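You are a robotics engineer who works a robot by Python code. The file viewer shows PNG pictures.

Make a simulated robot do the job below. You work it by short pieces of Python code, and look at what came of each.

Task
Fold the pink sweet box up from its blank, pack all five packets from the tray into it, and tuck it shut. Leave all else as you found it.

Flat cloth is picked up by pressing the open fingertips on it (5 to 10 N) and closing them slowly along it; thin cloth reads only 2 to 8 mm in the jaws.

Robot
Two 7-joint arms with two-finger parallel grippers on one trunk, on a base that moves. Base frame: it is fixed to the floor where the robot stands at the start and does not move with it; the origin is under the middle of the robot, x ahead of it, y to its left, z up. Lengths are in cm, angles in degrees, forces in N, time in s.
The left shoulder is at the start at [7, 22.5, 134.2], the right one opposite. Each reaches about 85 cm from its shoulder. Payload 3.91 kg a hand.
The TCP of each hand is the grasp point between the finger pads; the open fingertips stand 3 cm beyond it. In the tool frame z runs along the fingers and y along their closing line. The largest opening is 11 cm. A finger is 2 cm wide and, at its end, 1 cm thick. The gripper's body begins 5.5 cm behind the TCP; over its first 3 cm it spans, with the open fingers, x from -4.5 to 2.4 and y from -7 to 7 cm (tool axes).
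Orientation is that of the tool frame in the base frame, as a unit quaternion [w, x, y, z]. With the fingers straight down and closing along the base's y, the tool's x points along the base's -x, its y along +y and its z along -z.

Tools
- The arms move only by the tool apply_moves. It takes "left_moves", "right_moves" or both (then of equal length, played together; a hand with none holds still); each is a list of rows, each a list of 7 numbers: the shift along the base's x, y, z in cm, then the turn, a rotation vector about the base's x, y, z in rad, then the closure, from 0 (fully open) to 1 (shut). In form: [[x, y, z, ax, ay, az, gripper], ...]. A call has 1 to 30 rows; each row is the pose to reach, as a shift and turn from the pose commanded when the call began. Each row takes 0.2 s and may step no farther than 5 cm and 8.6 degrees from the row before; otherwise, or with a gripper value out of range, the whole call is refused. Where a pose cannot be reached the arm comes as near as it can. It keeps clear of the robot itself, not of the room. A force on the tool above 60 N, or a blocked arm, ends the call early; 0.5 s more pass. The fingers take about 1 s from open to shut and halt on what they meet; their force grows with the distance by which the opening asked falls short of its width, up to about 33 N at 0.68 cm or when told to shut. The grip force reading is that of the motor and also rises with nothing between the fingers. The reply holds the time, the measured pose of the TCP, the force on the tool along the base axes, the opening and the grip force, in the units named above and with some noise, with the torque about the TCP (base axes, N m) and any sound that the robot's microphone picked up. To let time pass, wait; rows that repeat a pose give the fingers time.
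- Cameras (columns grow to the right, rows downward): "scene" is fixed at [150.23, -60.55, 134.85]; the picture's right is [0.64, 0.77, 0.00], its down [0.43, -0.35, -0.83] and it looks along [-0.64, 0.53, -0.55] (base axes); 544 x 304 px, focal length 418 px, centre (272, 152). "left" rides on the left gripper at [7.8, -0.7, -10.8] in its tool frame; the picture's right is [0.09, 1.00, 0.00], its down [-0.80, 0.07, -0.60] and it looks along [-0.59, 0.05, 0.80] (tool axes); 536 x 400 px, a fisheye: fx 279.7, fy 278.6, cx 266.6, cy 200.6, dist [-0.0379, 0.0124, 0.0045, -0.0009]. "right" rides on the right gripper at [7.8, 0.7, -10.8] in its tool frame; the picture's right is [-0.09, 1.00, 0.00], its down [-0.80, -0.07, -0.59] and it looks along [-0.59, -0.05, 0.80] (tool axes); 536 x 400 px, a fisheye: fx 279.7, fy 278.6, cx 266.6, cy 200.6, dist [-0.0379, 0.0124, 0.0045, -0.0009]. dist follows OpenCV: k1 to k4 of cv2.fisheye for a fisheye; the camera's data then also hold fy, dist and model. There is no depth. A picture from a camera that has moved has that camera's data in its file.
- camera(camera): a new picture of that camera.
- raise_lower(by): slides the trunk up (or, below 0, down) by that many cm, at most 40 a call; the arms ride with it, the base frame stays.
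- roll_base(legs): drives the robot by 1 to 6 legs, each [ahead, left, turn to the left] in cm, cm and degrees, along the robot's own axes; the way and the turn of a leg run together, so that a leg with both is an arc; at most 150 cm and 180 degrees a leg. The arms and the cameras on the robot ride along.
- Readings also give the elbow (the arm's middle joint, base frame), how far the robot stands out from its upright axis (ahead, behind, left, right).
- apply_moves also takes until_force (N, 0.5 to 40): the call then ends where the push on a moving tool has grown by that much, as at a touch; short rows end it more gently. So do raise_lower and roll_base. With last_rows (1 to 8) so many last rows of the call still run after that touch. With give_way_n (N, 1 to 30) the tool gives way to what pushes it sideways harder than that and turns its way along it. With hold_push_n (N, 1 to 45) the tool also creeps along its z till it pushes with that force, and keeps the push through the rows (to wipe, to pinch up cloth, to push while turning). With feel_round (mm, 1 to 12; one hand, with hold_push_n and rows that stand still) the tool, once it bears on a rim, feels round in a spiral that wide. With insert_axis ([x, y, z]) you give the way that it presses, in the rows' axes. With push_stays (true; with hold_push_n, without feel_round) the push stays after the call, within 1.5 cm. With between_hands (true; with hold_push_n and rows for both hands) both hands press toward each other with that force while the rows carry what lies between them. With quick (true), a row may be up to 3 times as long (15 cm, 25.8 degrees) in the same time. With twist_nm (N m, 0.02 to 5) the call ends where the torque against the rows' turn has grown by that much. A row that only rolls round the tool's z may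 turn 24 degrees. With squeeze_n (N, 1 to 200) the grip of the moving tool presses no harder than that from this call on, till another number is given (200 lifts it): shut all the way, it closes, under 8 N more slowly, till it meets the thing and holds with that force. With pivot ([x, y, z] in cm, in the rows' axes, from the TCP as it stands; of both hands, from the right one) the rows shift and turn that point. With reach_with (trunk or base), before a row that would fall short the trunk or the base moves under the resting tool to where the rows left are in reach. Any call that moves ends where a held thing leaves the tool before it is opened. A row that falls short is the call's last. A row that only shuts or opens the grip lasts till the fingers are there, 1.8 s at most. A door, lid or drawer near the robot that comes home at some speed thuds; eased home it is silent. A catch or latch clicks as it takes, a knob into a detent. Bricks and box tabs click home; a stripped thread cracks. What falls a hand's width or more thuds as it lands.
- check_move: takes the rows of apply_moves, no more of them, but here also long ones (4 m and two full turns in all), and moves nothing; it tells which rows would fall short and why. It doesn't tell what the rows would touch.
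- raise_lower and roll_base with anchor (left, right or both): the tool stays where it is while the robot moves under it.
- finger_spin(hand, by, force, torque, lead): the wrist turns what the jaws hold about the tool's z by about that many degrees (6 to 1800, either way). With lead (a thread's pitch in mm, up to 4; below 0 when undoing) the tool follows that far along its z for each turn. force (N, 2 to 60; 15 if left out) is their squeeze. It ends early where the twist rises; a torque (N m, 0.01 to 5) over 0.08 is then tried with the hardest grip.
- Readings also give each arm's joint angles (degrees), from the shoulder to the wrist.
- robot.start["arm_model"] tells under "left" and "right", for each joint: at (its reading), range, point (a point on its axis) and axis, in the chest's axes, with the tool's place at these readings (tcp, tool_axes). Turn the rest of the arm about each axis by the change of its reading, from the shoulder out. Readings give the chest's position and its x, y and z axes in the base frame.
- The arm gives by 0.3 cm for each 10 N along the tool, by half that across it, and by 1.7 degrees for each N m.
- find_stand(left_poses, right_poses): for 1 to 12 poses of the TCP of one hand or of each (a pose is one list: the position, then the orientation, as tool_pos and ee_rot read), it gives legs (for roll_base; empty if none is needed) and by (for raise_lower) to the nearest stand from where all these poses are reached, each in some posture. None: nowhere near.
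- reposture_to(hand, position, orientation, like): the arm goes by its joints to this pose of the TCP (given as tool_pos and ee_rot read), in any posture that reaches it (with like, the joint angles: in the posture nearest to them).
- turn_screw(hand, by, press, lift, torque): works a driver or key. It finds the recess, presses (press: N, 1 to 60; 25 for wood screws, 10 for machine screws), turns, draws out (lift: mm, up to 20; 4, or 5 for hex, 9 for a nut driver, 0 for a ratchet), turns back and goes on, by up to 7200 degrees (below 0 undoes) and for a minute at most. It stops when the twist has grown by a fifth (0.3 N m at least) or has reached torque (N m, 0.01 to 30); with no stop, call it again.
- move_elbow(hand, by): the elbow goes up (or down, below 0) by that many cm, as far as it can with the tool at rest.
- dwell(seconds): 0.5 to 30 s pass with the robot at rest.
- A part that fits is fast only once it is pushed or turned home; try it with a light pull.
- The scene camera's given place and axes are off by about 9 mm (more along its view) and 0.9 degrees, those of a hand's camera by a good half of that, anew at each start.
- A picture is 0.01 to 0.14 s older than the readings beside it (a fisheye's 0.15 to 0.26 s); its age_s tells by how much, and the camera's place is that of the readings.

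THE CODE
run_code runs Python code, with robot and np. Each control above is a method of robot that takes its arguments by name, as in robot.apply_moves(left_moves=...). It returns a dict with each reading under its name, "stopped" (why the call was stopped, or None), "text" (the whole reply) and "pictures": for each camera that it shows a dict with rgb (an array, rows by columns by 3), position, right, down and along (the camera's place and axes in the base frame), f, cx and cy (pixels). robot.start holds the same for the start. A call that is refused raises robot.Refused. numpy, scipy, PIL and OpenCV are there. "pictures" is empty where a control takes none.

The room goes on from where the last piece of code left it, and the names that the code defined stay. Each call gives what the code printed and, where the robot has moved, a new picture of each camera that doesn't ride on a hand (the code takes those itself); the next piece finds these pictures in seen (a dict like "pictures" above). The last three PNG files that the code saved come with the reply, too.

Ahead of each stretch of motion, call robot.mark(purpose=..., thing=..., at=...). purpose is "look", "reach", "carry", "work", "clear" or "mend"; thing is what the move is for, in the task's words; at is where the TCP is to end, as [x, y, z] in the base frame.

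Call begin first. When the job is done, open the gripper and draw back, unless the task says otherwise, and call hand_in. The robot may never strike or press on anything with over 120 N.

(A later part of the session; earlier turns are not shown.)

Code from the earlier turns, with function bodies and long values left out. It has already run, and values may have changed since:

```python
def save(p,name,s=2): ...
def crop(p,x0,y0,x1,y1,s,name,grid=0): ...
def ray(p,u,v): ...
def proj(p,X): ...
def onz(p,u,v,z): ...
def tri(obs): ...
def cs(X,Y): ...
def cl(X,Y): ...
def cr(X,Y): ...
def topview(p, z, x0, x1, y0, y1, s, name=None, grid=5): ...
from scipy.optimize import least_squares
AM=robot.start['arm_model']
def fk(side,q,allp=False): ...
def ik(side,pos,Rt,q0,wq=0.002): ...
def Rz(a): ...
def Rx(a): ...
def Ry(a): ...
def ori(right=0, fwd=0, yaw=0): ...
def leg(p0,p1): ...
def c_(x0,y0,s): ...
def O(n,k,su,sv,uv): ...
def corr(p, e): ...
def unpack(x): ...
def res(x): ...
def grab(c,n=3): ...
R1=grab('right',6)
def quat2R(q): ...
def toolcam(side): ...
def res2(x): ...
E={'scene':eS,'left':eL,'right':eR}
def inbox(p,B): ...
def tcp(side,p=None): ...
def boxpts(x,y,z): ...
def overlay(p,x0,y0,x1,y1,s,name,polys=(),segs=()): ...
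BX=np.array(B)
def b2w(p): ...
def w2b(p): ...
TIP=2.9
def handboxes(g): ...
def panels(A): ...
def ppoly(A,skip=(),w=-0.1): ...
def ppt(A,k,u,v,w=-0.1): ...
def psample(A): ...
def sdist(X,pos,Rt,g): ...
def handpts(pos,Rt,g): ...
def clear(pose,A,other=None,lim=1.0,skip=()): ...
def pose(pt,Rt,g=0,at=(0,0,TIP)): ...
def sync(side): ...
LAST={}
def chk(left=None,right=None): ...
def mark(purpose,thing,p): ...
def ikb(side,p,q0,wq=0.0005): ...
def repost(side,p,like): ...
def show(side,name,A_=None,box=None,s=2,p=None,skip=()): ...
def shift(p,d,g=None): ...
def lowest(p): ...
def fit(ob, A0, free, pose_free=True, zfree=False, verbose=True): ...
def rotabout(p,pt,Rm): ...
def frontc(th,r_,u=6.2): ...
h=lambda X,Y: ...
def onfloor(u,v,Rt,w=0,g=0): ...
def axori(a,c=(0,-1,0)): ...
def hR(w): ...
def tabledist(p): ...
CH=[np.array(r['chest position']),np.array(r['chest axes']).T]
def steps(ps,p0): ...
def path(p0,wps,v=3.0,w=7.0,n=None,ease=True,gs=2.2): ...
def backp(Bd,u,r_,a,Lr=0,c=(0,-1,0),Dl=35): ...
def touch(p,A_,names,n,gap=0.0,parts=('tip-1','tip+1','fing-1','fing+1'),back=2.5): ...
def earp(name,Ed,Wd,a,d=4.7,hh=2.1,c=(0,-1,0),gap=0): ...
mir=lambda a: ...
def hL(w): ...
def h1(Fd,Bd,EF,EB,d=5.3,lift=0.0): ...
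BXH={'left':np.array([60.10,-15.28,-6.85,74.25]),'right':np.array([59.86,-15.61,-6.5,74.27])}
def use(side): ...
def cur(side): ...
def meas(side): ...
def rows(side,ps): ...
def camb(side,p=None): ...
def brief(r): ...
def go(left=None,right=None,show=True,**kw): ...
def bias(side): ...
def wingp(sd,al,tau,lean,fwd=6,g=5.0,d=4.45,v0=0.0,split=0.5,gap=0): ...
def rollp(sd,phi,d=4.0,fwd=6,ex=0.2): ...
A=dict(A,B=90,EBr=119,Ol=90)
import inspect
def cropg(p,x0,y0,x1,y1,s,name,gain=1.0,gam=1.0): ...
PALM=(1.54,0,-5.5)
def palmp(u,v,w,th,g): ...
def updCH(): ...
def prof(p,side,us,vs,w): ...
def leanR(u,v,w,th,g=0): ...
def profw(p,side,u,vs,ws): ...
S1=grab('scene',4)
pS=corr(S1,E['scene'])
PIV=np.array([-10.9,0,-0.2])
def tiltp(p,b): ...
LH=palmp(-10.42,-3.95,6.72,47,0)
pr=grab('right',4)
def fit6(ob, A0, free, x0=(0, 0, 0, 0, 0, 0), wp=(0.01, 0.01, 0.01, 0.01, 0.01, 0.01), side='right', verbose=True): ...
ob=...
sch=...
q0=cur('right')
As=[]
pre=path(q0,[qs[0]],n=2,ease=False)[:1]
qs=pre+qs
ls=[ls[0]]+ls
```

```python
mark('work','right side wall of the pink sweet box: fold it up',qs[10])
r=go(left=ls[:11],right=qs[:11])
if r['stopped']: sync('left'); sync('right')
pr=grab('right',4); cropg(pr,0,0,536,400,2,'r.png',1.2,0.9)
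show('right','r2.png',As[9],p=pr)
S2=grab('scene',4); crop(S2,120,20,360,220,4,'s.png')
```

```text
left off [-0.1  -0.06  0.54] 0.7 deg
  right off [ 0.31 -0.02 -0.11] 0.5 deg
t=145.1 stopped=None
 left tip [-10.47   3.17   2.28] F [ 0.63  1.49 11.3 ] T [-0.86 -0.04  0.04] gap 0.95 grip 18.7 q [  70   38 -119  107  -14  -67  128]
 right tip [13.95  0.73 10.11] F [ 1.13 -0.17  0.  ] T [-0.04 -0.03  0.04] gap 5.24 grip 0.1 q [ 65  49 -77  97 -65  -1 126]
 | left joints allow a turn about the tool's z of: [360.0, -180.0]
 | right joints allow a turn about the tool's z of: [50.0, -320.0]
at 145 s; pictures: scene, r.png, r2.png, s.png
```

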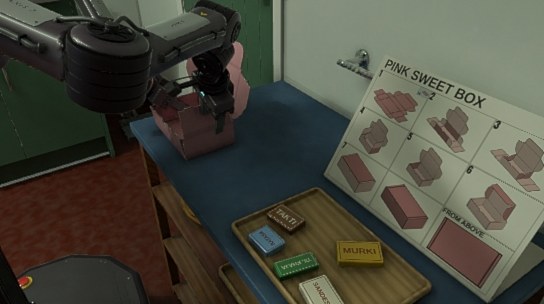

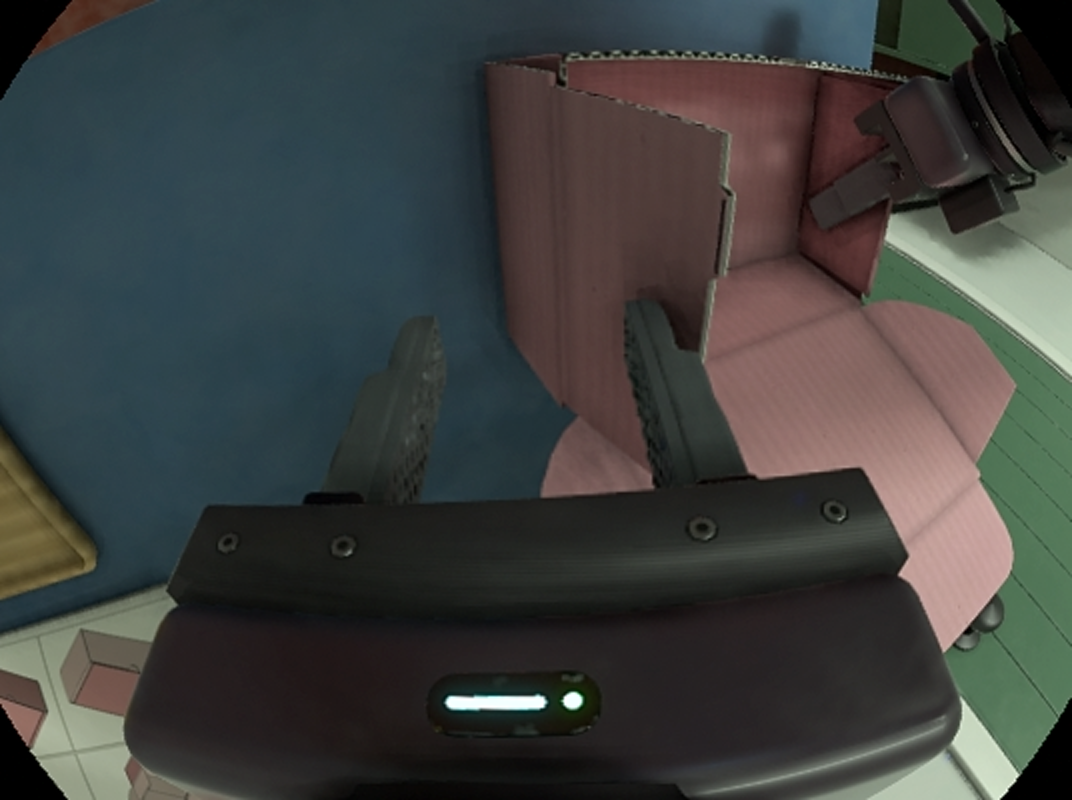

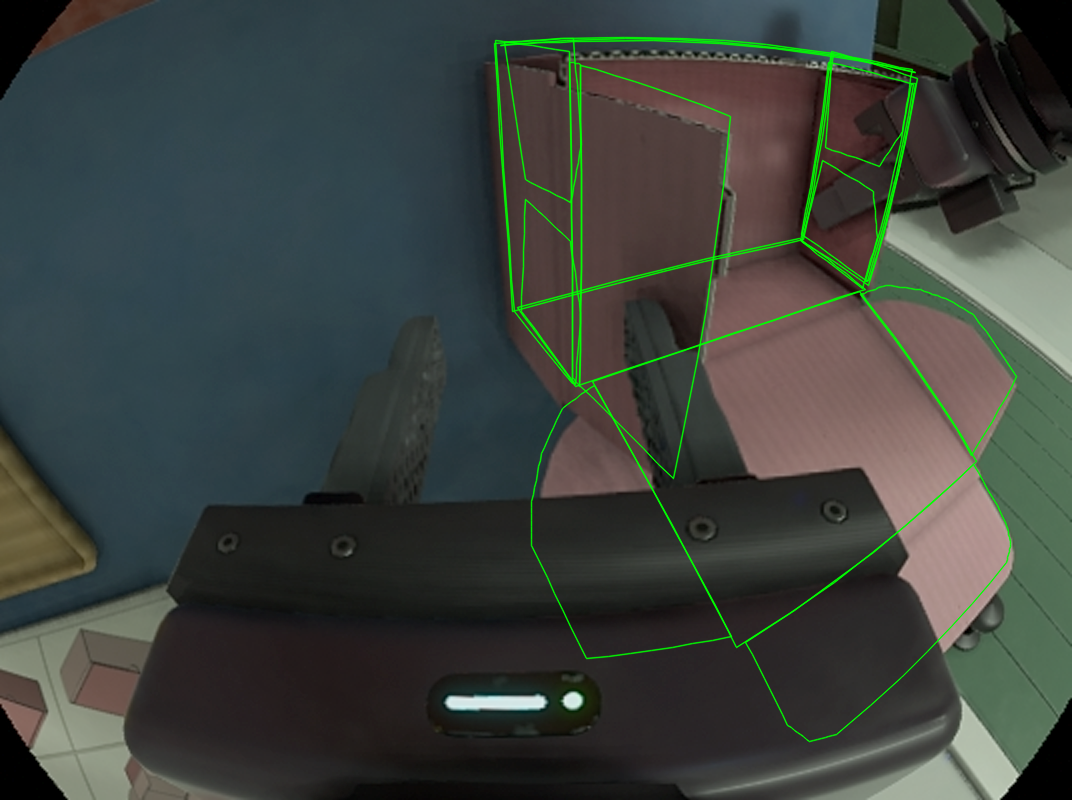

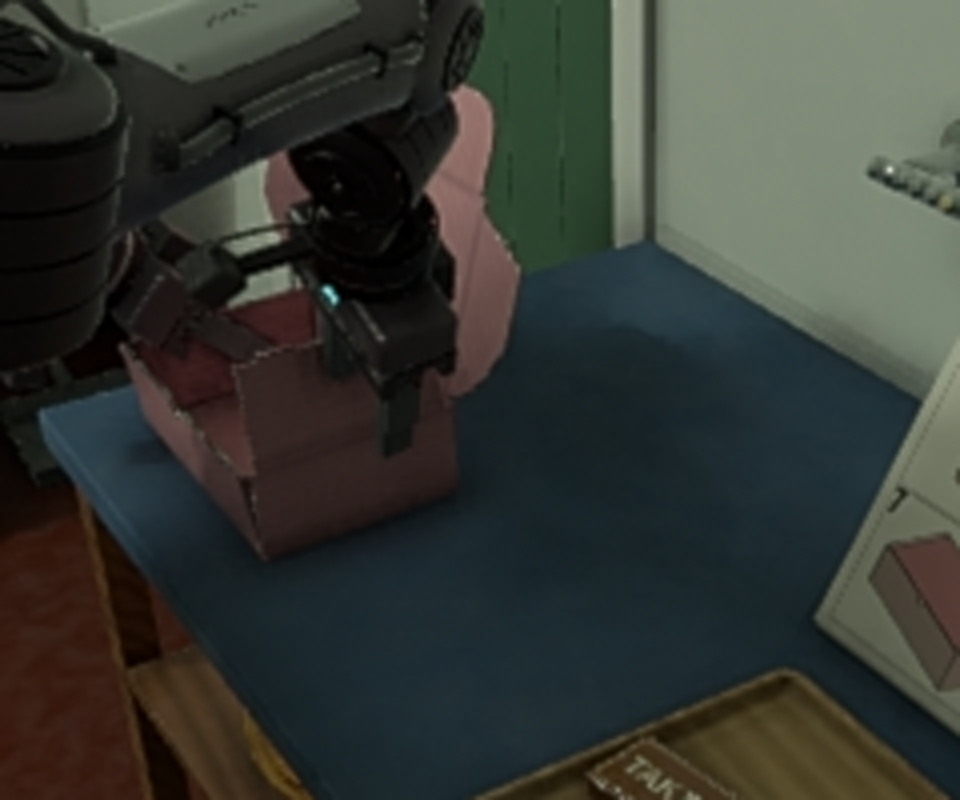

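```python
ob=[('right',pr,'Or',10.8,-6.8,h(487,63),-0.2),('right',pr,'Or',17.1,-6.8,h(553,70),-0.2),('right',pr,'Or',10.8,6.8,h(510,335),-0.2),('right',pr,'Or',17.1,6.8,h(560,404),-0.2),
('right',pr,'Ir',23.9,-6.11,h(726,131),-0.1),('right',pr,'base',-10.05,6.58,h(800,254)),('right',pr,'L',-9.7,25.75,h(979,478)),('right',pr,'Dl',-15.1,23.36,h(1015,385)),('right',pr,'F',10.5,-12.95,h(566,57),-0.1),('right',pr,'L',-9.7,13.0,h(868,308))]
x,Aq=fit6(ob,As[9],['F','B','Or','Ir','L','Dl'],x0=(0,0.6,0,0,0,0),wp=(0.1,0.1,5,1,1,0.1))
x2,Aq2=fit6(ob,As[9],['F','B','Or','Ir','L','Dl'],x0=(0,0.6,0,0,0,0),wp=(0.1,0.1,50,50,50,0.1))
print(PIV+Rz(x2[5])@(np.array([10.5,0,0])-PIV)+x2[:3])
```

```text
pose [ 0.21  0.94  0.27  2.14  0.21 -0.14] {'F': 84.8, 'B': 84.2, 'Or': 88.7, 'Ir': 8.2, 'L': -12.7, 'Dl': 39.0}
[[-0.1, -1.0], [-0.6, 0.7], [0.2, -1.4], [1.9, 0.4], [-0.0, -0.0], [-1.6, 0.5], [-0.1, -1.5], [1.4, 1.9], [0.1, -0.0], [-4.3, -0.1]]
pose [0.19 0.78 0.02 0.   0.   0.02] {'F': 83.5, 'B': 82.3, 'Or': 88.4, 'Ir': 8.4, 'L': -9.4, 'Dl': 61.8}
[[0.1, -2.0], [-0.1, 2.9], [-1.2, -4.3], [-0.1, -1.5], [0.2, 8.0], [-3.7, -2.1], [-4.8, -2.6], [-0.7, -0.5], [1.0, -0.1], [-7.7, -0.5]]
[10.69  0.79  0.02]
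at 145 s; pictures: none, as the robot has not moved
```

```python
def movebox(side,du,dv,dyaw=0):
    B=BXH[side]; B[:2]+=(Rz(B[2])@np.array([du,dv,0]))[:2]; B[2]+=dyaw; use(side)
movebox('right',0.19,0.92,-0.1)
A.update({'F':85,'B':84.5,'L':-13,'Dl':40})
l0=cur('left'); l0=(l0[0],l0[1],0); l1=rotabout(l0,(0,-6.1,-0.2),Rx(-2.1))
use('right'); q0=cur('right'); qs=[]
for al,tau,lean in [(91,14,21),(91,30,17),(91,46,12),(91,62,7),(91,76,3)]:
    p,Aq=wingp('r',al,tau,lean,6,5,4.45,v0=0.0); qs.append(p)
def rollq(phi,th,ex=0.2,d=4.0):
    p=rollp('r',phi,d,th,ex); return shift(p,(0,3.2*(th-6)/41,0.97*np.sin(np.radians(th))-0.1))
RS=[(-4,8,0.5),(8,13,0.45),(20,19,0.4),(32,25,0.35),(43,31,0.3),(54,37,0.3),(64,42,0.3),(73,45,0.3),(80,47,0.3),(84,47,0.25)]
qs+=[rollq(*a) for a in RS]
for p in qs: print(p[0]+TIP*p[1][:,2],'%.2f'%p[2],p[0]+p[1]@np.array(PALM),clear(p,A,l1,lim=0.6,skip=('Or','Sr','Ir','EFr','EBr')))
ls=path(l0,[l1],n=3,ease=False)
print(steps(qs,q0)); chk(left=ls,right=qs)
mark('work','right inner wall of the pink sweet box: roll it in over the ears',qs[9])
r=go(left=ls,right=qs[:10])
if r['stopped']: sync('left'); sync('right')
pr=grab('right',4); cropg(pr,0,0,536,400,2,'r.png',1.2,0.9)
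```

```text
[12.59  0.11 10.21] 5.00 [15.6  -2.24 17.85] []
[11.34  0.09  9.99] 5.00 [13.8  -2.28 17.82] []
[10.28  0.06  9.5 ] 5.00 [12.03 -2.33 17.51] []
[9.43 0.04 8.71] 5.00 [10.45 -2.37 16.84] []
[8.92 0.02 7.8 ] 5.00 [ 9.36 -2.39 15.98] []
[8.78 0.16 6.72] 5.23 [ 8.78 -2.54 14.83] []
[8.76 0.55 5.97] 5.18 [ 8.76 -2.84 13.81] []
[8.83 1.01 5.25] 4.95 [ 8.83 -3.18 12.69] []
[8.97 1.48 4.58] 4.55 [ 8.97 -3.46 11.55] []
[9.17 1.95 4.05] 4.05 [ 9.17 -3.7  10.46] []
[9.45 2.42 3.61] 3.49 [ 9.45 -3.87  9.39] []
[9.75 2.81 3.3 ] 2.90 [ 9.75 -3.96  8.51] []
[10.04  3.04  3.09] 2.32 [10.04 -3.98  7.94] []
[10.27  3.2   2.99] 1.85 [10.27 -3.99  7.59] []
[10.39  3.2   2.94] 1.53 [10.39 -3.99  7.55] []
(np.float64(1.4438529412729315), np.float64(6.000000000000001))
every row is in reach
  left off [-0.1   0.12  0.5 ] 0.6 deg
  right off [ 0.04 -0.17 -0.05] 0.3 deg
t=147.5 stopped=None
 left tip [-10.39   3.14   1.86] F [-0.85 -0.5  13.3 ] T [-0.87 -0.03  0.  ] gap 0.95 grip 18.7 q [  67   38 -114  106  -19  -66  129]
 right tip [8.99 1.93 4.08] F [-1.49 -1.08  1.8 ] T [0.01 0.1  0.02] gap 4.10 grip 0.7 q [  71   34 -102  103  -50  -46  140]
 | left joints allow a turn about the tool's z of: [360.0, -180.0]
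 | right joints allow a turn about the tool's z of: [200.0, -340.0]
at 148 s; pictures: scene, r.png
```

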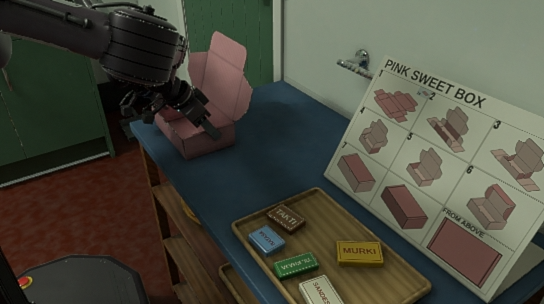

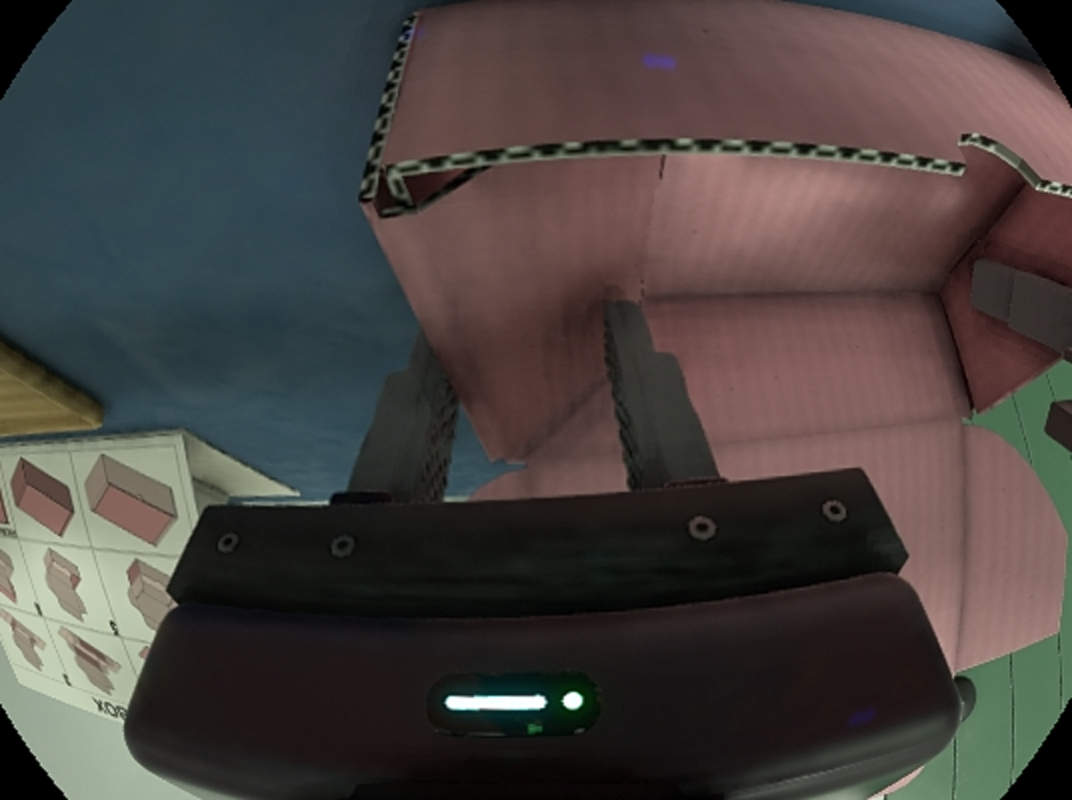

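```python
use('right')
pa=palmp(10.52,-4.0,7.25,47,0.8)
q2=qs[10:]+[palmp(10.48,-4.0,7.45,47,1.0),pa,pa]
r=go(right=q2,squeeze_n=6)
if r['stopped']: sync('left'); sync('right')
pr=grab('right',4); cropg(pr,0,0,536,400,2,'r.png',1.2,0.9)
m=meas('right'); print(m[0]+m[1]@np.array(PALM))
ok=(not r['stopped']) and abs(r['right_finger_gap']-0.95)<0.15 and np.linalg.norm(r['right_contact_force'])<12
print(ok)
if ok:
    q3=[shift(pa,(0,0,-0.28*i)) for i in range(1,8)]; q3+=[q3[-1]]
    mark('work','right inner wall of the pink sweet box: press its tabs into the slots',q3[-1])
    r=go(right=q3)
    if r['stopped']: sync('left'); sync('right')
    m=meas('right'); print(m[0]+m[1]@np.array(PALM))
    pr=grab('right',4); crop(pr,160,180,340,300,6,'r2.png')
```

```text
right off [-0.36 -0.18  0.15] 1.0 deg
t=150.0 stopped=None
 left tip [-10.35   3.26   1.88] F [ 2.64  0.62 11.  ] T [-0.2  -0.11  0.02] gap 0.95 grip 18.0 q [  67   38 -114  106  -19  -66  130]
 right tip [10.13  3.04  2.86] F [-7.34 -0.95  5.9 ] T [0.04 0.29 0.11] gap 2.14 grip 5.5 q [  76   34 -126  105   -8  -58  123]
 | right joints allow a turn about the tool's z of: [180.0, -330.0]
[10.25 -4.19  7.39]
False
at 150 s; pictures: scene, r.png
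```

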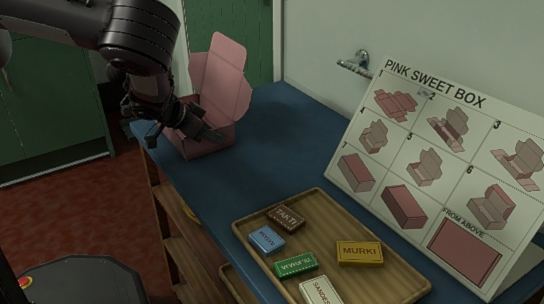

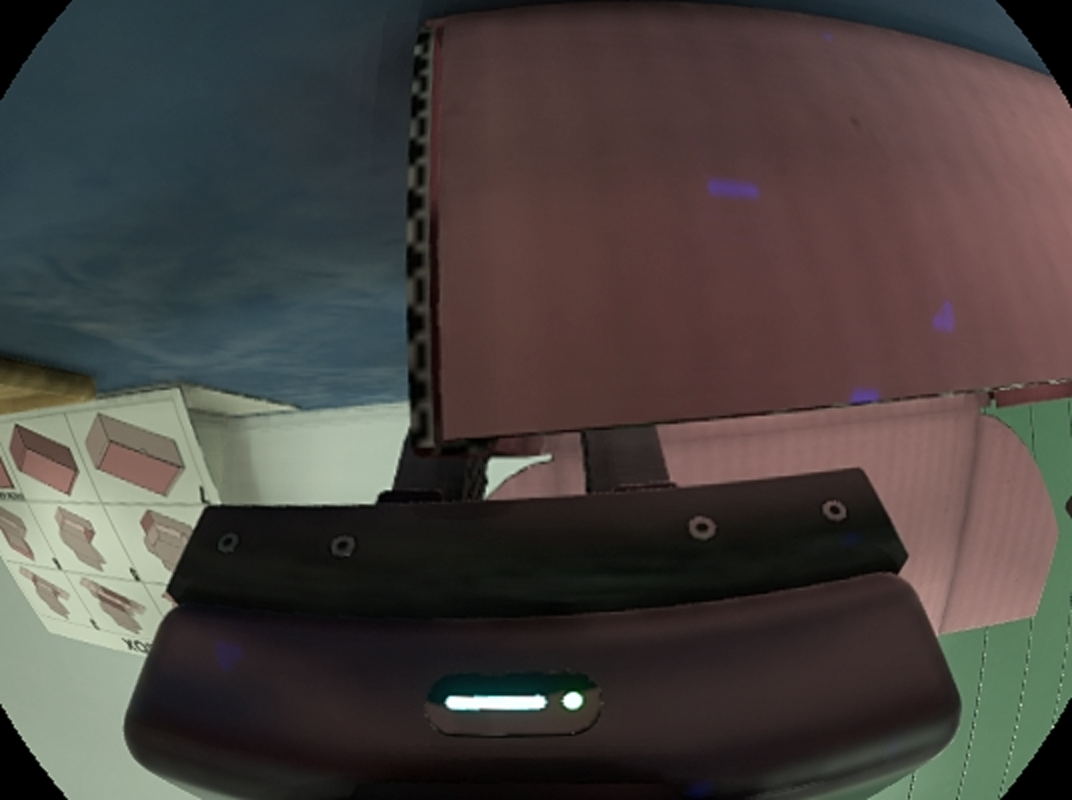

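```python
use('right')
pa=palmp(10.45,-4.0,7.6,47,0.75)
r=go(right=[palmp(10.42,-4.0,7.4,47,0.75),pa,pa,pa],squeeze_n=200)
if r['stopped']: sync('left'); sync('right')
pr=grab('right',4); crop(pr,160,180,340,300,6,'r2.png')
m=meas('right'); print(m[0]+m[1]@np.array(PALM))
pl=grab('left',4); cropg(pl,0,100,268,400,3,'l.png',1.5,0.9)
```

```text
right off [ 0.29 -0.16  0.07] 0.1 deg
t=151.1 stopped=None
 left tip [-10.41   3.27   1.89] F [-0.1   0.79 11.8 ] T [-0.67 -0.07  0.13] gap 0.95 grip 18.9 q [  67   38 -114  106  -20  -66  130]
 right tip [10.55  3.24  3.12] F [ 1.7  -0.81  1.8 ] T [-0.44 -0.    0.12] gap 0.89 grip 22.8 q [  76   34 -124  105  -10  -58  123]
 | left_mean force: [1.08, 0.88, 11.65]
 | right_mean force: [-1.06, -1.05, 1.97]
 | right joints allow a turn about the tool's z of: [180.0, -330.0]
[10.75 -4.16  7.66]
at 151 s; pictures: scene, r2.png, l.png
```

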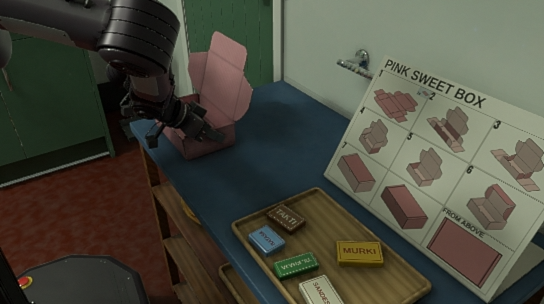

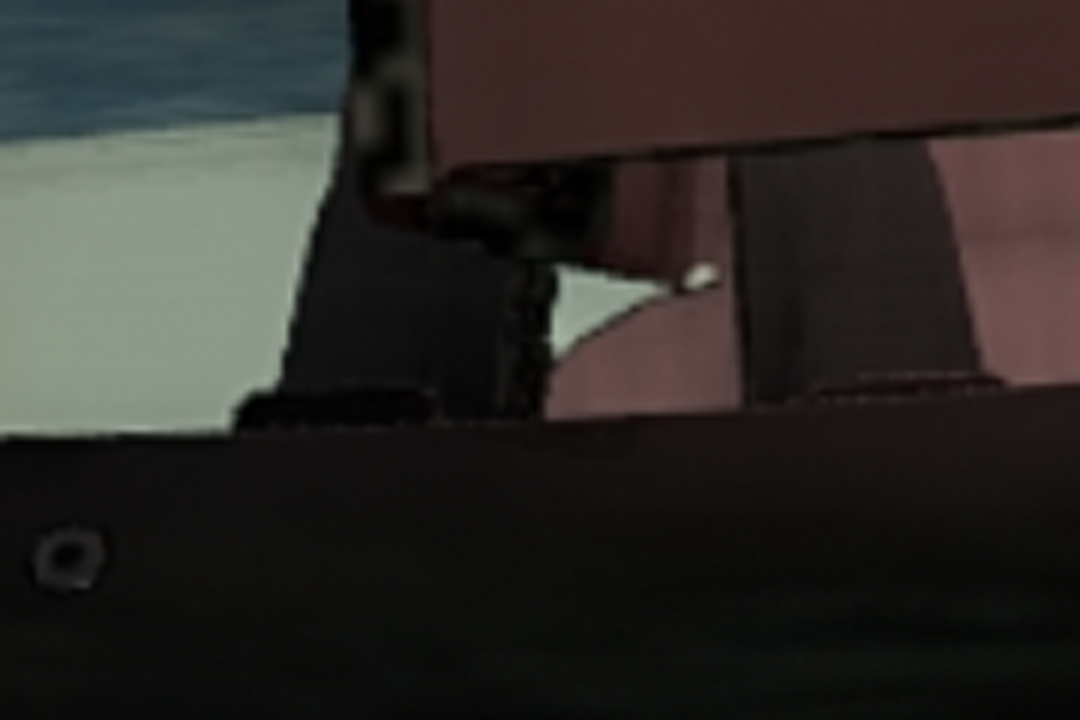

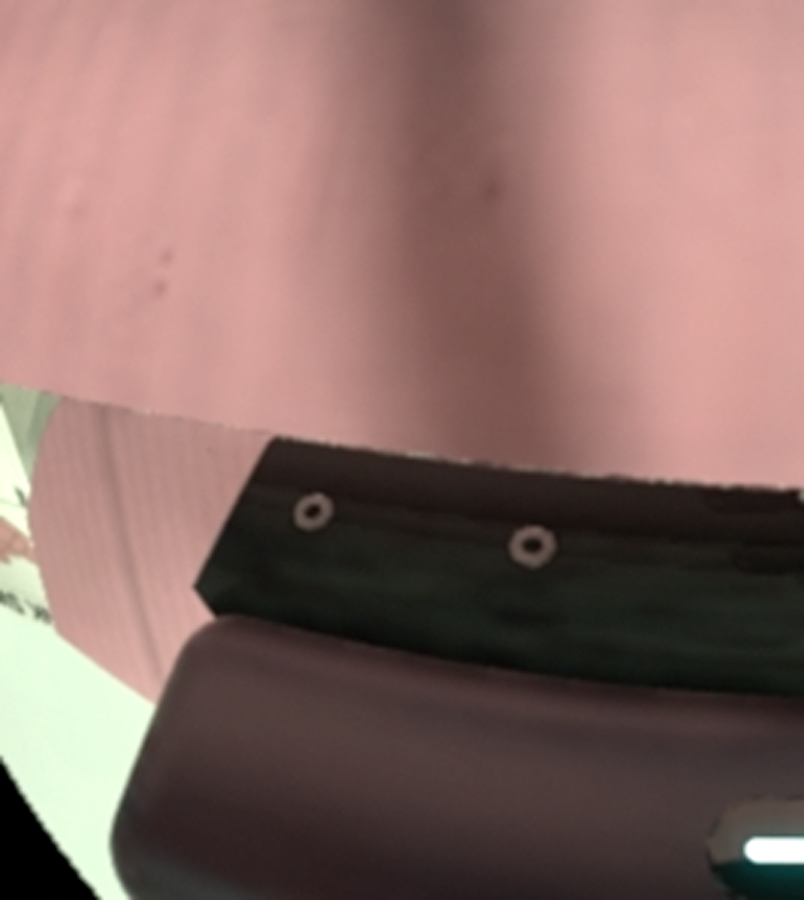

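```python
use('right')
pb_=palmp(10.42,-4.0,7.6,47,0.85)
q3=[shift(pb_,(0,0,-0.1)),shift(pb_,(0,0,-0.2))]+[shift(pb_,(0,0,-0.2-0.28*i)) for i in range(1,9)]; q3+=[q3[-1]]
mark('work','right inner wall of the pink sweet box: press its tabs into the slots',q3[-1])
r=go(right=q3,squeeze_n=6)
if r['stopped']: sync('left'); sync('right')
m=meas('right'); print(m[0]+m[1]@np.array(PALM))
pr=grab('right',4); crop(pr,160,180,340,300,6,'r2.png')
```

```text
right off [ 0.34 -0.28  1.45] 1.4 deg
t=153.3 stopped=None
 left tip [-10.43   3.26   1.9 ] F [-0.05  2.92  9.1 ] T [-0.22 -0.08  0.13] gap 0.95 grip 18.8 q [  67   38 -114  105  -19  -65  130]
 right tip [10.52  3.12  1.93] F [ 7.62 -6.67 38.3 ] T [-1.52 -0.12  0.09] gap 0.99 grip 6.5 q [  74   33 -123  102  -11  -57  124]
 | right joints allow a turn about the tool's z of: [180.0, -330.0]
 | heard: click, click
[10.76 -4.21  6.73]
at 153 s; pictures: scene, r2.png
```

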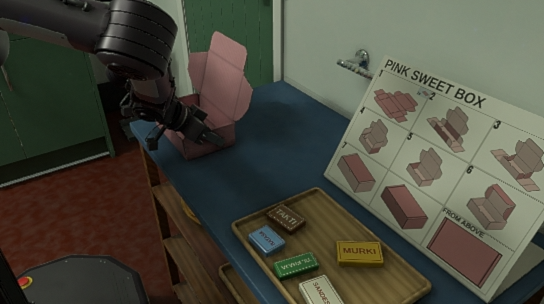

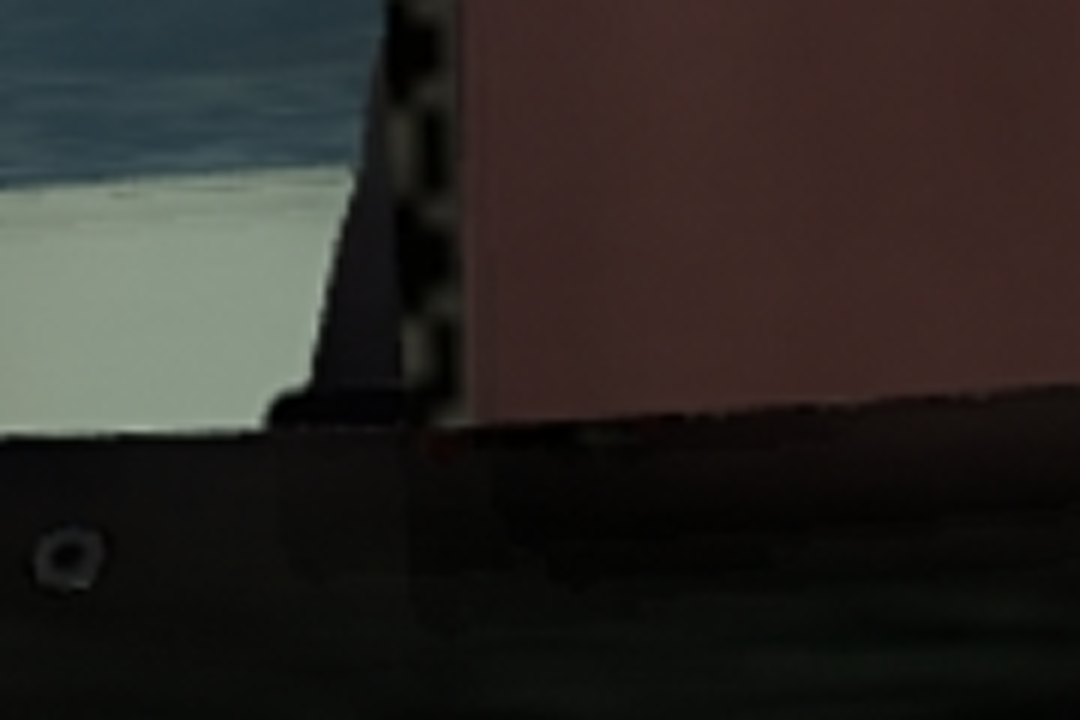

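```python
cropg(R1,0,0,536,400,2,'r.png',1.2,0.9); print(R1['position'])
cS=c_(220,175,5)
PK={'TAKTI':[(233,195),(310,145),(430,225),(352,277)],'BATASA':[(143,300),(232,250),(327,335),(235,390)],'GREEN':[(268,440),(457,385),(495,447),(302,512)],'MURKI':[(583,330),(803,333),(818,432),(592,430)],'SANDESH':[(395,545),(522,498)]}
for k,v in PK.items():
    X=np.array([onz(pS,*cS(*q),76.4) for q in v]); print(k,X[:,:2].round(1).tolist(),np.linalg.norm(X-np.roll(X,-1,0),axis=1),X.mean(0))
topview(pS,76.4,92,135,-35,-2,24,'s.png',5)
```

```text
[ 96.83 -36.21  98.03]
TAKTI [[100.2, -21.3], [99.9, -16.9], [106.5, -16.4], [106.7, -20.7]] [4.36 6.69 4.26 6.55] [103.32 -18.83  76.4 ]
BATASA [[102.6, -27.5], [102.6, -23.3], [108.4, -23.4], [108.3, -27.7]] [4.27 5.76 4.31 5.73] [105.46 -25.48  76.4 ]
GREEN [[110.8, -28.3], [113.2, -21.4], [116.2, -22.4], [114.0, -29.4]] [7.26 3.08 7.32 3.34] [113.56 -25.36  76.4 ]
MURKI [[114.3, -15.9], [119.6, -9.8], [122.9, -13.2], [117.8, -19.2]] [8.11 4.76 7.91 4.81] [118.65 -14.56  76.4 ]
SANDESH [[117.0, -27.9], [118.3, -23.3]] [4.82 4.82] [117.67 -25.57  76.4 ]
at 153 s; pictures: r.png, s.png
```

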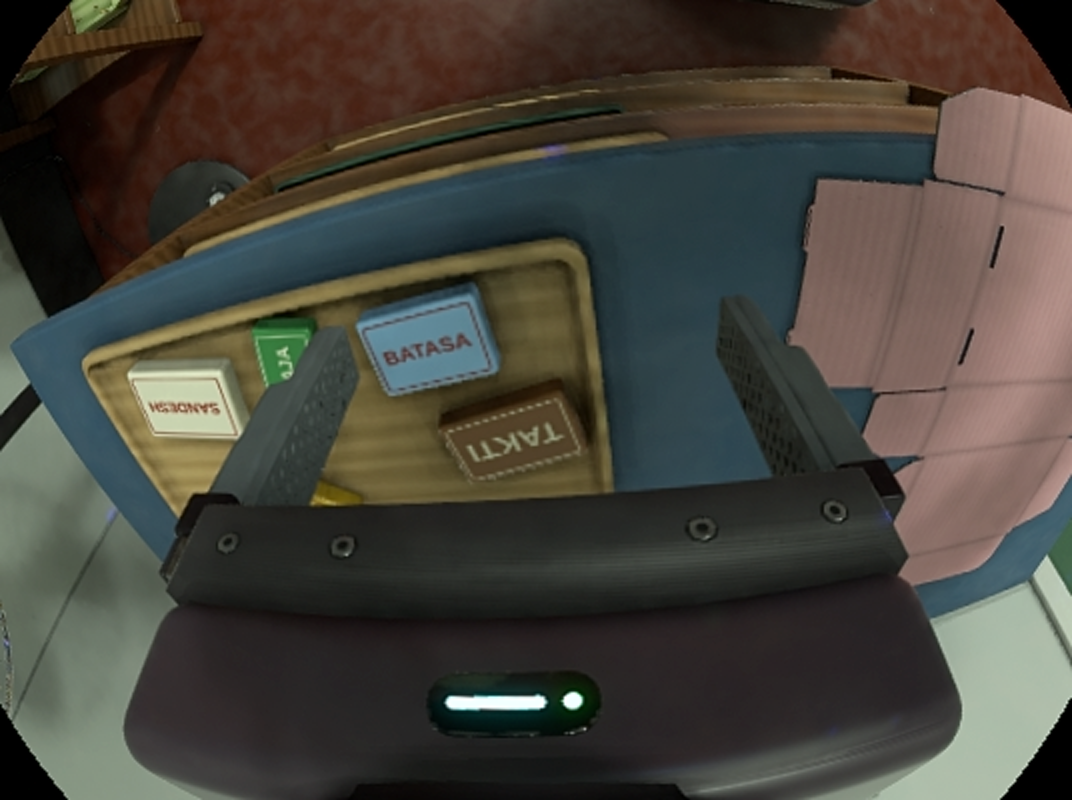

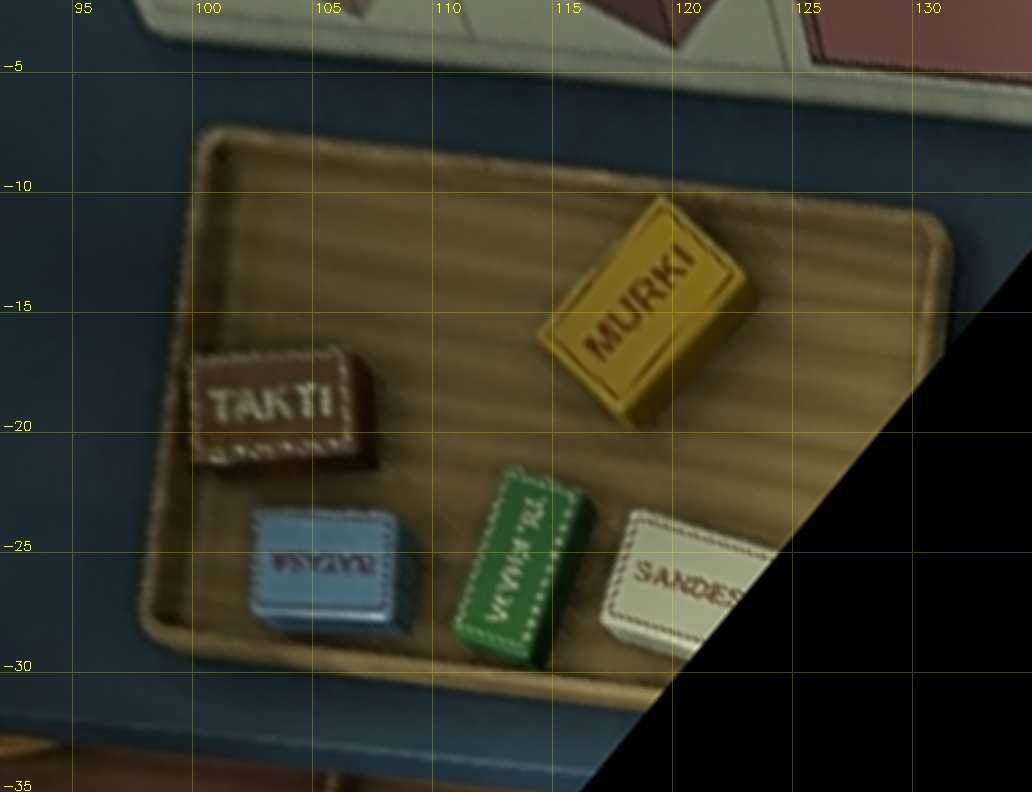

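```python
pR1=corr(R1,E['right'])
cropg(R1,55,130,305,260,4,'r.png',1.3,0.9)
topview(pR1,76.6,92,135,-35,-2,24,'r2.png',5)
```

```text
at 153 s; pictures: r.png, r2.png
```

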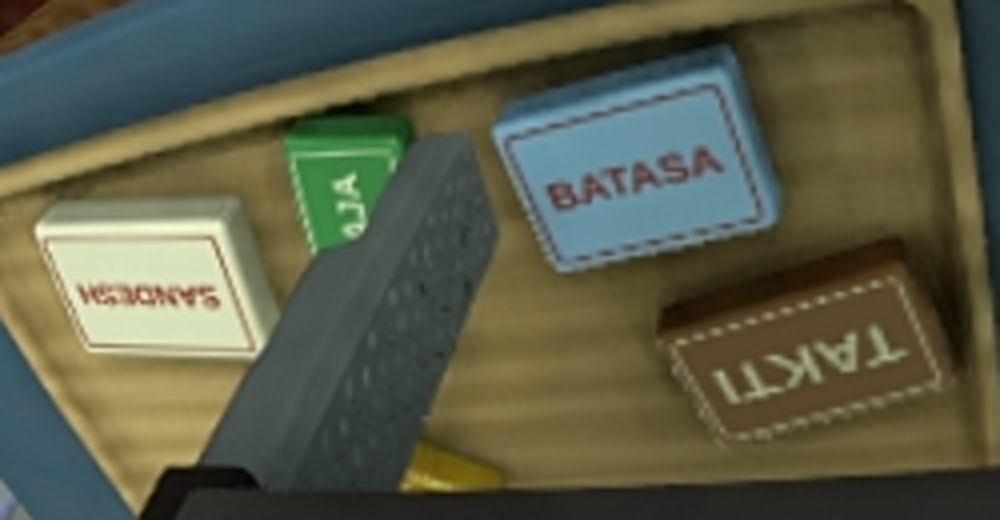

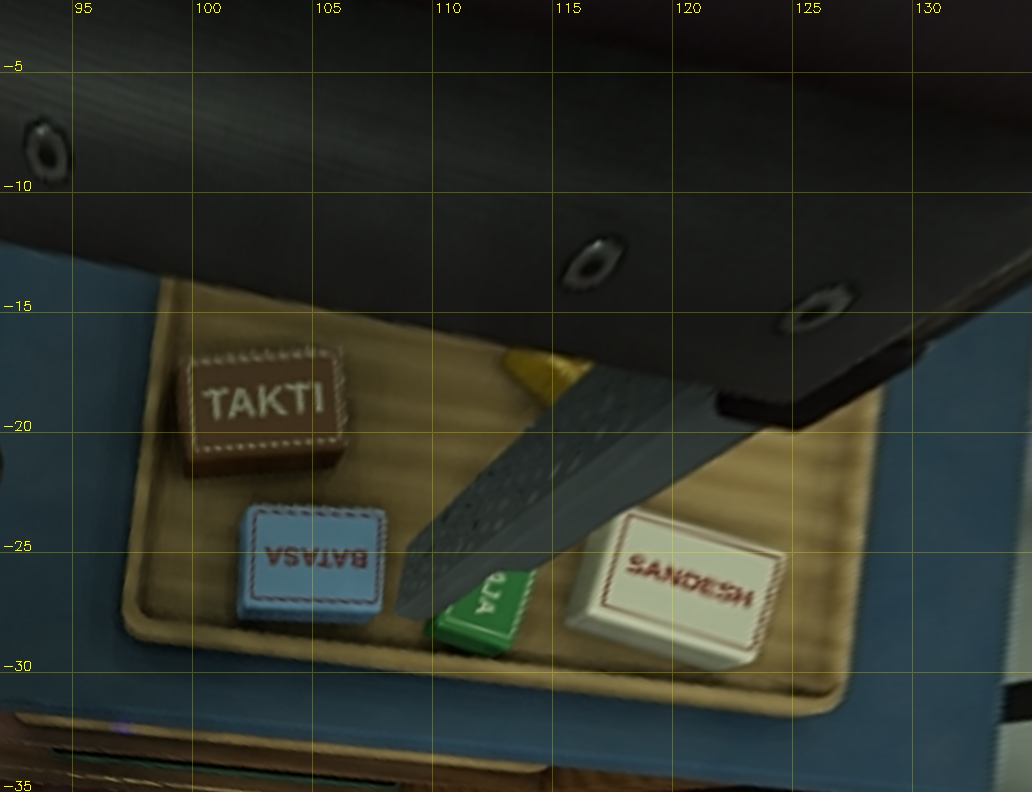

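```python
updCH(); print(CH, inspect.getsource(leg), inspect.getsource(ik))
PKW={'TAKTI':(103.1,-18.6,4,6.6,4.3),'BATASA':(105.3,-25.3,-1,5.75,4.3),'GREEN':(113.4,-25.2,71.5,7.3,3.2),'MURKI':(118.5,-14.4,49,8.0,4.8),'SANDESH':(120.9,-26.4,-16,7.1,4.7)}
CD={'TAKTI':94,'BATASA':-1,'GREEN':-18.5,'MURKI':-41,'SANDESH':-16}   # closing direction (world deg)
def pickp(k,z,g):
    use('right'); x,y=PKW[k][:2]; return pose(w2b(np.array([x,y,z])),ori(0,0,CD[k]-BX[2]),g)
def flapg(sd,lam,th,s=3.2,al=8.5,ob=35,g=0,A_=None):
    # lam: lid's lean forward from the vertical
    Aq=dict(A_ or A); Aq['L']=90+lam-Aq['B']; Aq['D'+sd]=th; M=panels(Aq)['D'+sd][0]; sg=1 if sd=='r' else -1
    pt=(M@np.array([sg*(9.7+s),12.95+al,-0.1,1]))[:3]; ds=M[:3,0]*sg; da=M[:3,1]; o=np.radians(ob)
    return pose(pt,axori(da*np.cos(o)+ds*np.sin(o),ds*np.cos(o)-da*np.sin(o)),g),Aq
A.update({'Or':90,'Sr':88,'Ir':92,'Sl':88,'Il':92,'EFr':90,'EBr':90})
def setCH(x,y,hd,z=122.3): CH[:]=[np.array([x,y,z]),Rz(hd)]
qr=np.array(LAST['r']['right_joint angles']); ql=np.array(LAST['r']['left_joint angles'])
for st in [(66,-61,88),(69,-61,84),(72,-62,88),(66,-61,80)]:
    setCH(*st); print(st)
    for k in PKW:
        q,e,mg,el=ikb('right',pickp(k,74.9,6),[60,30,-85,70,-60,10,110]); print('  ',k,q.round(0),'%.2f %.0f'%(e,mg))
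    use('right')
    for nm,sd,p,q0 in [('place','right',pose((-5.7,0.5,0.4),ori(0,0),6),[80,18,-103,81,-73,-7,140]),('placeup','right',pose((-5.7,-1,12),ori(0,0),6),[80,18,-103,81,-73,-7,140]),
        ('fr0','right',flapg('r',0,0)[0],[65,30,-93,85,-44,8,44]),('fr1','right',flapg('r',45,92)[0],qr),('fl0','left',flapg('l',-18,40)[0],ql),('fl1','left',flapg('l',45,92)[0],ql),('back','left',pose((0,8.3,3.5),ori(0,-5),9),ql),('tuck','right',pose((0,8,23),ori(0,10),0),qr)]:
        q,e,mg,el=ikb(sd,p,q0); print('  ',nm,q.round(0),'%.2f %.0f'%(e,mg))
updCH()
```

```text
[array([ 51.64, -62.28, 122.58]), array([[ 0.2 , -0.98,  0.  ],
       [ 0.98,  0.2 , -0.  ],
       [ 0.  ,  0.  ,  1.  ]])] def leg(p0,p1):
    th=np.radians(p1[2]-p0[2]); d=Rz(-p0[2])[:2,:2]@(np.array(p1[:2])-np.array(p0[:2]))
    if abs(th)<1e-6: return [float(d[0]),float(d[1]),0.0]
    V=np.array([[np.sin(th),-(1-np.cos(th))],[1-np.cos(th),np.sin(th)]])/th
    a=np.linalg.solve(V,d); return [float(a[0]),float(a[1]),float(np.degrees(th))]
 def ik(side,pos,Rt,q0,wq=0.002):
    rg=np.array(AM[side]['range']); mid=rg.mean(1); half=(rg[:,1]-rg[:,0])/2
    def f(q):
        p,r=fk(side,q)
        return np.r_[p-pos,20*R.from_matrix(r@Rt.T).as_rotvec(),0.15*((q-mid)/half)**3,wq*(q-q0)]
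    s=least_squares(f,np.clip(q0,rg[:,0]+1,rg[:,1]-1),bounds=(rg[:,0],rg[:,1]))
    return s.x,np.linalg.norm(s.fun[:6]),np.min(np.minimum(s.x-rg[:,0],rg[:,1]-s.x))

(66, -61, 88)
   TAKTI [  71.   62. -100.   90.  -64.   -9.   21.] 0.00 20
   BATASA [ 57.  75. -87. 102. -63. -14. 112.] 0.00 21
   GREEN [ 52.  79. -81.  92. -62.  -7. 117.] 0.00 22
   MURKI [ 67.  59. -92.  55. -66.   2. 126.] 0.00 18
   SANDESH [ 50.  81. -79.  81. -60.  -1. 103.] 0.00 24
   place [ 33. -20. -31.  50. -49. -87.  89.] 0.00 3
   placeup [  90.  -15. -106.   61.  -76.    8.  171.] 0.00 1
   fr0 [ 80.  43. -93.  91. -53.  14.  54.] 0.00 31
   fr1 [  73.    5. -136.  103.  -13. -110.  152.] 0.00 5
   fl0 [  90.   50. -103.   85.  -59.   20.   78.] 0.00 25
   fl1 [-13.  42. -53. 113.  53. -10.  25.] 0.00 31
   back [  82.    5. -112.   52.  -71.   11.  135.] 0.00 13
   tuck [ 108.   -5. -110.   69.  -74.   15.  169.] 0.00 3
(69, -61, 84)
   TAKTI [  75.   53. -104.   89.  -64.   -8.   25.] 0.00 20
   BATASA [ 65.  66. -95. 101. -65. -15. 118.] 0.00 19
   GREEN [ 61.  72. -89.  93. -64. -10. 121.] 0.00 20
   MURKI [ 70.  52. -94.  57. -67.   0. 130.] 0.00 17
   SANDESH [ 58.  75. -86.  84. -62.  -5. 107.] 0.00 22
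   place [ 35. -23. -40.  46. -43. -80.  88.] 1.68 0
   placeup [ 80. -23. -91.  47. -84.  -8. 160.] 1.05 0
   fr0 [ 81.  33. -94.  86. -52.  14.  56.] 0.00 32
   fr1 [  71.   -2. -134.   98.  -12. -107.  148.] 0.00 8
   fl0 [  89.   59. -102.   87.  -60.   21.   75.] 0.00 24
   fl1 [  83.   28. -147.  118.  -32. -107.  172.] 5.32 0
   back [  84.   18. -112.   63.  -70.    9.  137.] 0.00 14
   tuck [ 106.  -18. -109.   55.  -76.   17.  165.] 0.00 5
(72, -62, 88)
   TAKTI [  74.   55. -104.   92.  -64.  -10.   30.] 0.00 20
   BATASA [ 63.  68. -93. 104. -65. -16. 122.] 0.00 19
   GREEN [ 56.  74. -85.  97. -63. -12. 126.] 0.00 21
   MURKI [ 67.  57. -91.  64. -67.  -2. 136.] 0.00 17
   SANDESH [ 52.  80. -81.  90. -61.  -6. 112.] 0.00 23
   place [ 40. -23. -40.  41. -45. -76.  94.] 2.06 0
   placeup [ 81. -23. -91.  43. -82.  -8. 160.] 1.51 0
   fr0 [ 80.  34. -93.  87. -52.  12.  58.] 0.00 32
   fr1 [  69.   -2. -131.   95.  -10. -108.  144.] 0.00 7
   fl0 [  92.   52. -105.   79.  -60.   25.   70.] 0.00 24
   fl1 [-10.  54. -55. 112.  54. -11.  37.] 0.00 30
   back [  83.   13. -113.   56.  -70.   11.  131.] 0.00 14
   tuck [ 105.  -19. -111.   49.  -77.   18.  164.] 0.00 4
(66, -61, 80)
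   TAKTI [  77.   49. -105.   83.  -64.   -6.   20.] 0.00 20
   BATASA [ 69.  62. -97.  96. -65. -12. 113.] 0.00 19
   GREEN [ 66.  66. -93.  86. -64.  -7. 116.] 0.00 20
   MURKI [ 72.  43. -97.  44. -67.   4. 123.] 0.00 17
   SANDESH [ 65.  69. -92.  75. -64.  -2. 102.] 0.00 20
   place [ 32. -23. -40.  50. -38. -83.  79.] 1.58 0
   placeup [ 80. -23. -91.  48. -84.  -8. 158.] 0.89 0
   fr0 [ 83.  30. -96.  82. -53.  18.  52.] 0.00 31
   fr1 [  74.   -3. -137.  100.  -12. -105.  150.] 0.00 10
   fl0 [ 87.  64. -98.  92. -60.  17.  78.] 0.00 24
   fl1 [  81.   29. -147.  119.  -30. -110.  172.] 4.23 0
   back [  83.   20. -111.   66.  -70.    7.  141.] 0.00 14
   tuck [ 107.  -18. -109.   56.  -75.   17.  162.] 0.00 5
at 153 s; pictures: none, as the robot has not moved
```

```python
B0={k:v.copy() for k,v in BXH.items()}; st0=LAST['r']['robot x, y, heading']; print(st0)
def ride(st):
    for k in B0:
        d=st[2]-st0[2]; BXH[k][:2]=np.array(st[:2])+Rz(d)[:2,:2]@(B0[k][:2]-np.array(st0[:2])); BXH[k][2]=B0[k][2]+d
for st in [(65,-61,79.5),(66,-61,82),(64,-60.5,82)]:
    setCH(*st); ride(st); print(st,BXH['right'])
    for k in PKW:
        q,e,mg,el=ikb('right',pickp(k,74.9,6),[60,30,-85,70,-60,10,110]); q2,e2,mg2,el=ikb('right',pickp(k,86,6),q); print('  ',k,q.round(0),'%.2f %.0f'%(e,mg),q2.round(0),'%.2f %.0f'%(e2,mg2))
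    use('right')
    for nm,sd,p,q0 in [('place','right',pose((-5.7,0.5,0.4),ori(0,0),6),[80,18,-103,81,-73,-7,140]),('placeup','right',pose((-5.7,-1,9),ori(0,0),6),[80,18,-103,81,-73,-7,140]),
        ('fr0','right',flapg('r',0,0)[0],[65,30,-93,85,-44,8,44]),('fr1','right',flapg('r',45,92)[0],qr),('fl0','left',flapg('l',-18,40)[0],ql),('fl1','left',flapg('l',45,92)[0],ql),('back','left',pose((0,8.3,3.5),ori(0,-5),9),ql),('tuck','right',pose((0,8,23),ori(0,10),0),qr)]:
        q,e,mg,el=ikb(sd,p,q0); print('  ',nm,q.round(0),'%.2f %.0f'%(e,mg))
ride(st0); updCH(); print(np.array(AM['left']['range']).T,np.array(AM['right']['range']).T)
# instruction card corners from the scene picture
crop(S1,310,40,544,304,3,'s.png',grid=20)
```

```text
[52.2, -62.47, 78.5]
(65, -61, 79.5) [ 72.12 -13.12  -5.6   74.27]
   TAKTI [  77.   49. -105.   82.  -64.   -5.   19.] 0.00 20 [ 100.   52. -118.   94.  -70.    5.   27.] 0.00 14
   BATASA [ 69.  62. -97.  94. -65. -12. 111.] 0.00 19 [  98.   67. -113.  106.  -74.   -1.  119.] 0.00 10
   GREEN [ 67.  66. -93.  84. -64.  -7. 115.] 0.00 20 [  95.   71. -110.   95.  -75.    0.  121.] 0.00 9
   MURKI [ 72.  41. -98.  40. -67.   6. 121.] 0.00 17 [  93.   49. -114.   58.  -73.   13.  131.] 0.00 11
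   SANDESH [ 66.  68. -93.  73. -64.  -1. 100.] 0.00 20 [  93.   74. -108.   84.  -76.    3.  105.] 0.00 8
   place [ 70.  -8. -97.  48. -74. -11. 141.] 0.00 10
   placeup [  88.   -5. -108.   69.  -73.    5.  160.] 0.00 11
   fr0 [  87.   37. -102.   72.  -56.   32.   37.] 0.00 28
   fr1 [  85.    7. -147.  108.  -26.  -99.  172.] 0.97 0
   fl0 [ 86.  48. -98.  90. -57.  11.  93.] 0.00 27
   fl1 [  82.   12. -146.  110.  -16. -105.  164.] 0.00 1
   back [  80.   -9. -118.   31.  -71.   20.  140.] 0.01 13
   tuck [ 109.    2. -112.   72.  -71.   15.  156.] 0.00 13
(66, -61, 82) [ 71.02 -12.85  -3.1   74.27]
   TAKTI [  76.   52. -104.   85.  -64.   -6.   20.] 0.00 20 [ 100.   56. -117.   97.  -71.    3.   29.] 0.00 13
   BATASA [ 66.  65. -95.  97. -64. -13. 113.] 0.00 20 [  96.   70. -111.  109.  -75.   -3.  121.] 0.00 9
   GREEN [ 63.  70. -91.  87. -64.  -8. 116.] 0.00 20 [  92.   76. -106.   98.  -76.   -1.  123.] 0.00 8
   MURKI [ 71.  47. -96.  48. -67.   4. 124.] 0.00 17 [  94.   54. -113.   63.  -73.   11.  133.] 0.00 11
   SANDESH [ 62.  72. -89.  77. -63.  -2. 102.] 0.00 21 [  89.   79. -102.   87.  -77.    1.  106.] 0.00 7
   place [ 70.  -8. -97.  48. -74. -11. 141.] 0.00 10
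   placeup [  88.   -5. -108.   69.  -73.    5.  160.] 0.00 11
   fr0 [  87.   37. -102.   72.  -56.   32.   37.] 0.00 28
   fr1 [  85.    7. -147.  108.  -26.  -99.  172.] 0.97 0
   fl0 [ 86.  48. -98.  90. -57.  11.  93.] 0.00 27
   fl1 [  82.   12. -146.  110.  -16. -105.  164.] 0.00 1
   back [  80.   -9. -118.   31.  -71.   20.  140.] 0.01 13
   tuck [ 109.    2. -112.   72.  -71.   15.  156.] 0.00 13
(64, -60.5, 82) [ 69.02 -12.35  -3.1   74.27]
   TAKTI [  75.   55. -103.   84.  -64.   -6.   17.] 0.00 20 [ 100.   58. -117.   96.  -71.    3.   25.] 0.00 13
   BATASA [ 65.  68. -94.  96. -64. -12. 109.] 0.00 20 [  95.   73. -109.  108.  -75.   -3.  117.] 0.00 9
   GREEN [ 62.  71. -90.  85. -64.  -6. 113.] 0.00 20 [  91.   77. -104.   96.  -77.   -1.  119.] 0.00 7
   MURKI [ 71.  47. -96.  44. -67.   5. 121.] 0.00 17 [  93.   54. -113.   60.  -73.   12.  130.] 0.00 11
   SANDESH [ 62.  72. -89.  74. -63.  -1.  99.] 0.00 21 [  88.   80. -101.   84.  -77.    1.  102.] 0.00 7
   place [ 70.  -8. -97.  48. -74. -11. 141.] 0.00 10
   placeup [  88.   -5. -108.   69.  -73.    5.  160.] 0.00 11
   fr0 [  87.   37. -102.   72.  -56.   32.   37.] 0.00 28
   fr1 [  85.    7. -147.  108.  -26.  -99.  172.] 0.97 0
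   fl0 [ 86.  48. -98.  90. -57.  11.  93.] 0.00 27
   fl1 [  82.   12. -146.  110.  -16. -105.  164.] 0.00 1
   back [  80.   -9. -118.   31.  -71.   20.  140.] 0.01 13
   tuck [ 109.    2. -112.   72.  -71.   15.  156.] 0.00 13
[[ -66.  -23. -147.    2.  -84. -115. -172.]
 [ 170.  147.  147.  144.   84.  115.  172.]] [[ -66.  -23. -147.    2.  -84. -115. -172.]
 [ 170.  147.  147.  144.   84.  115.  172.]]
at 153 s; pictures: s.png
```

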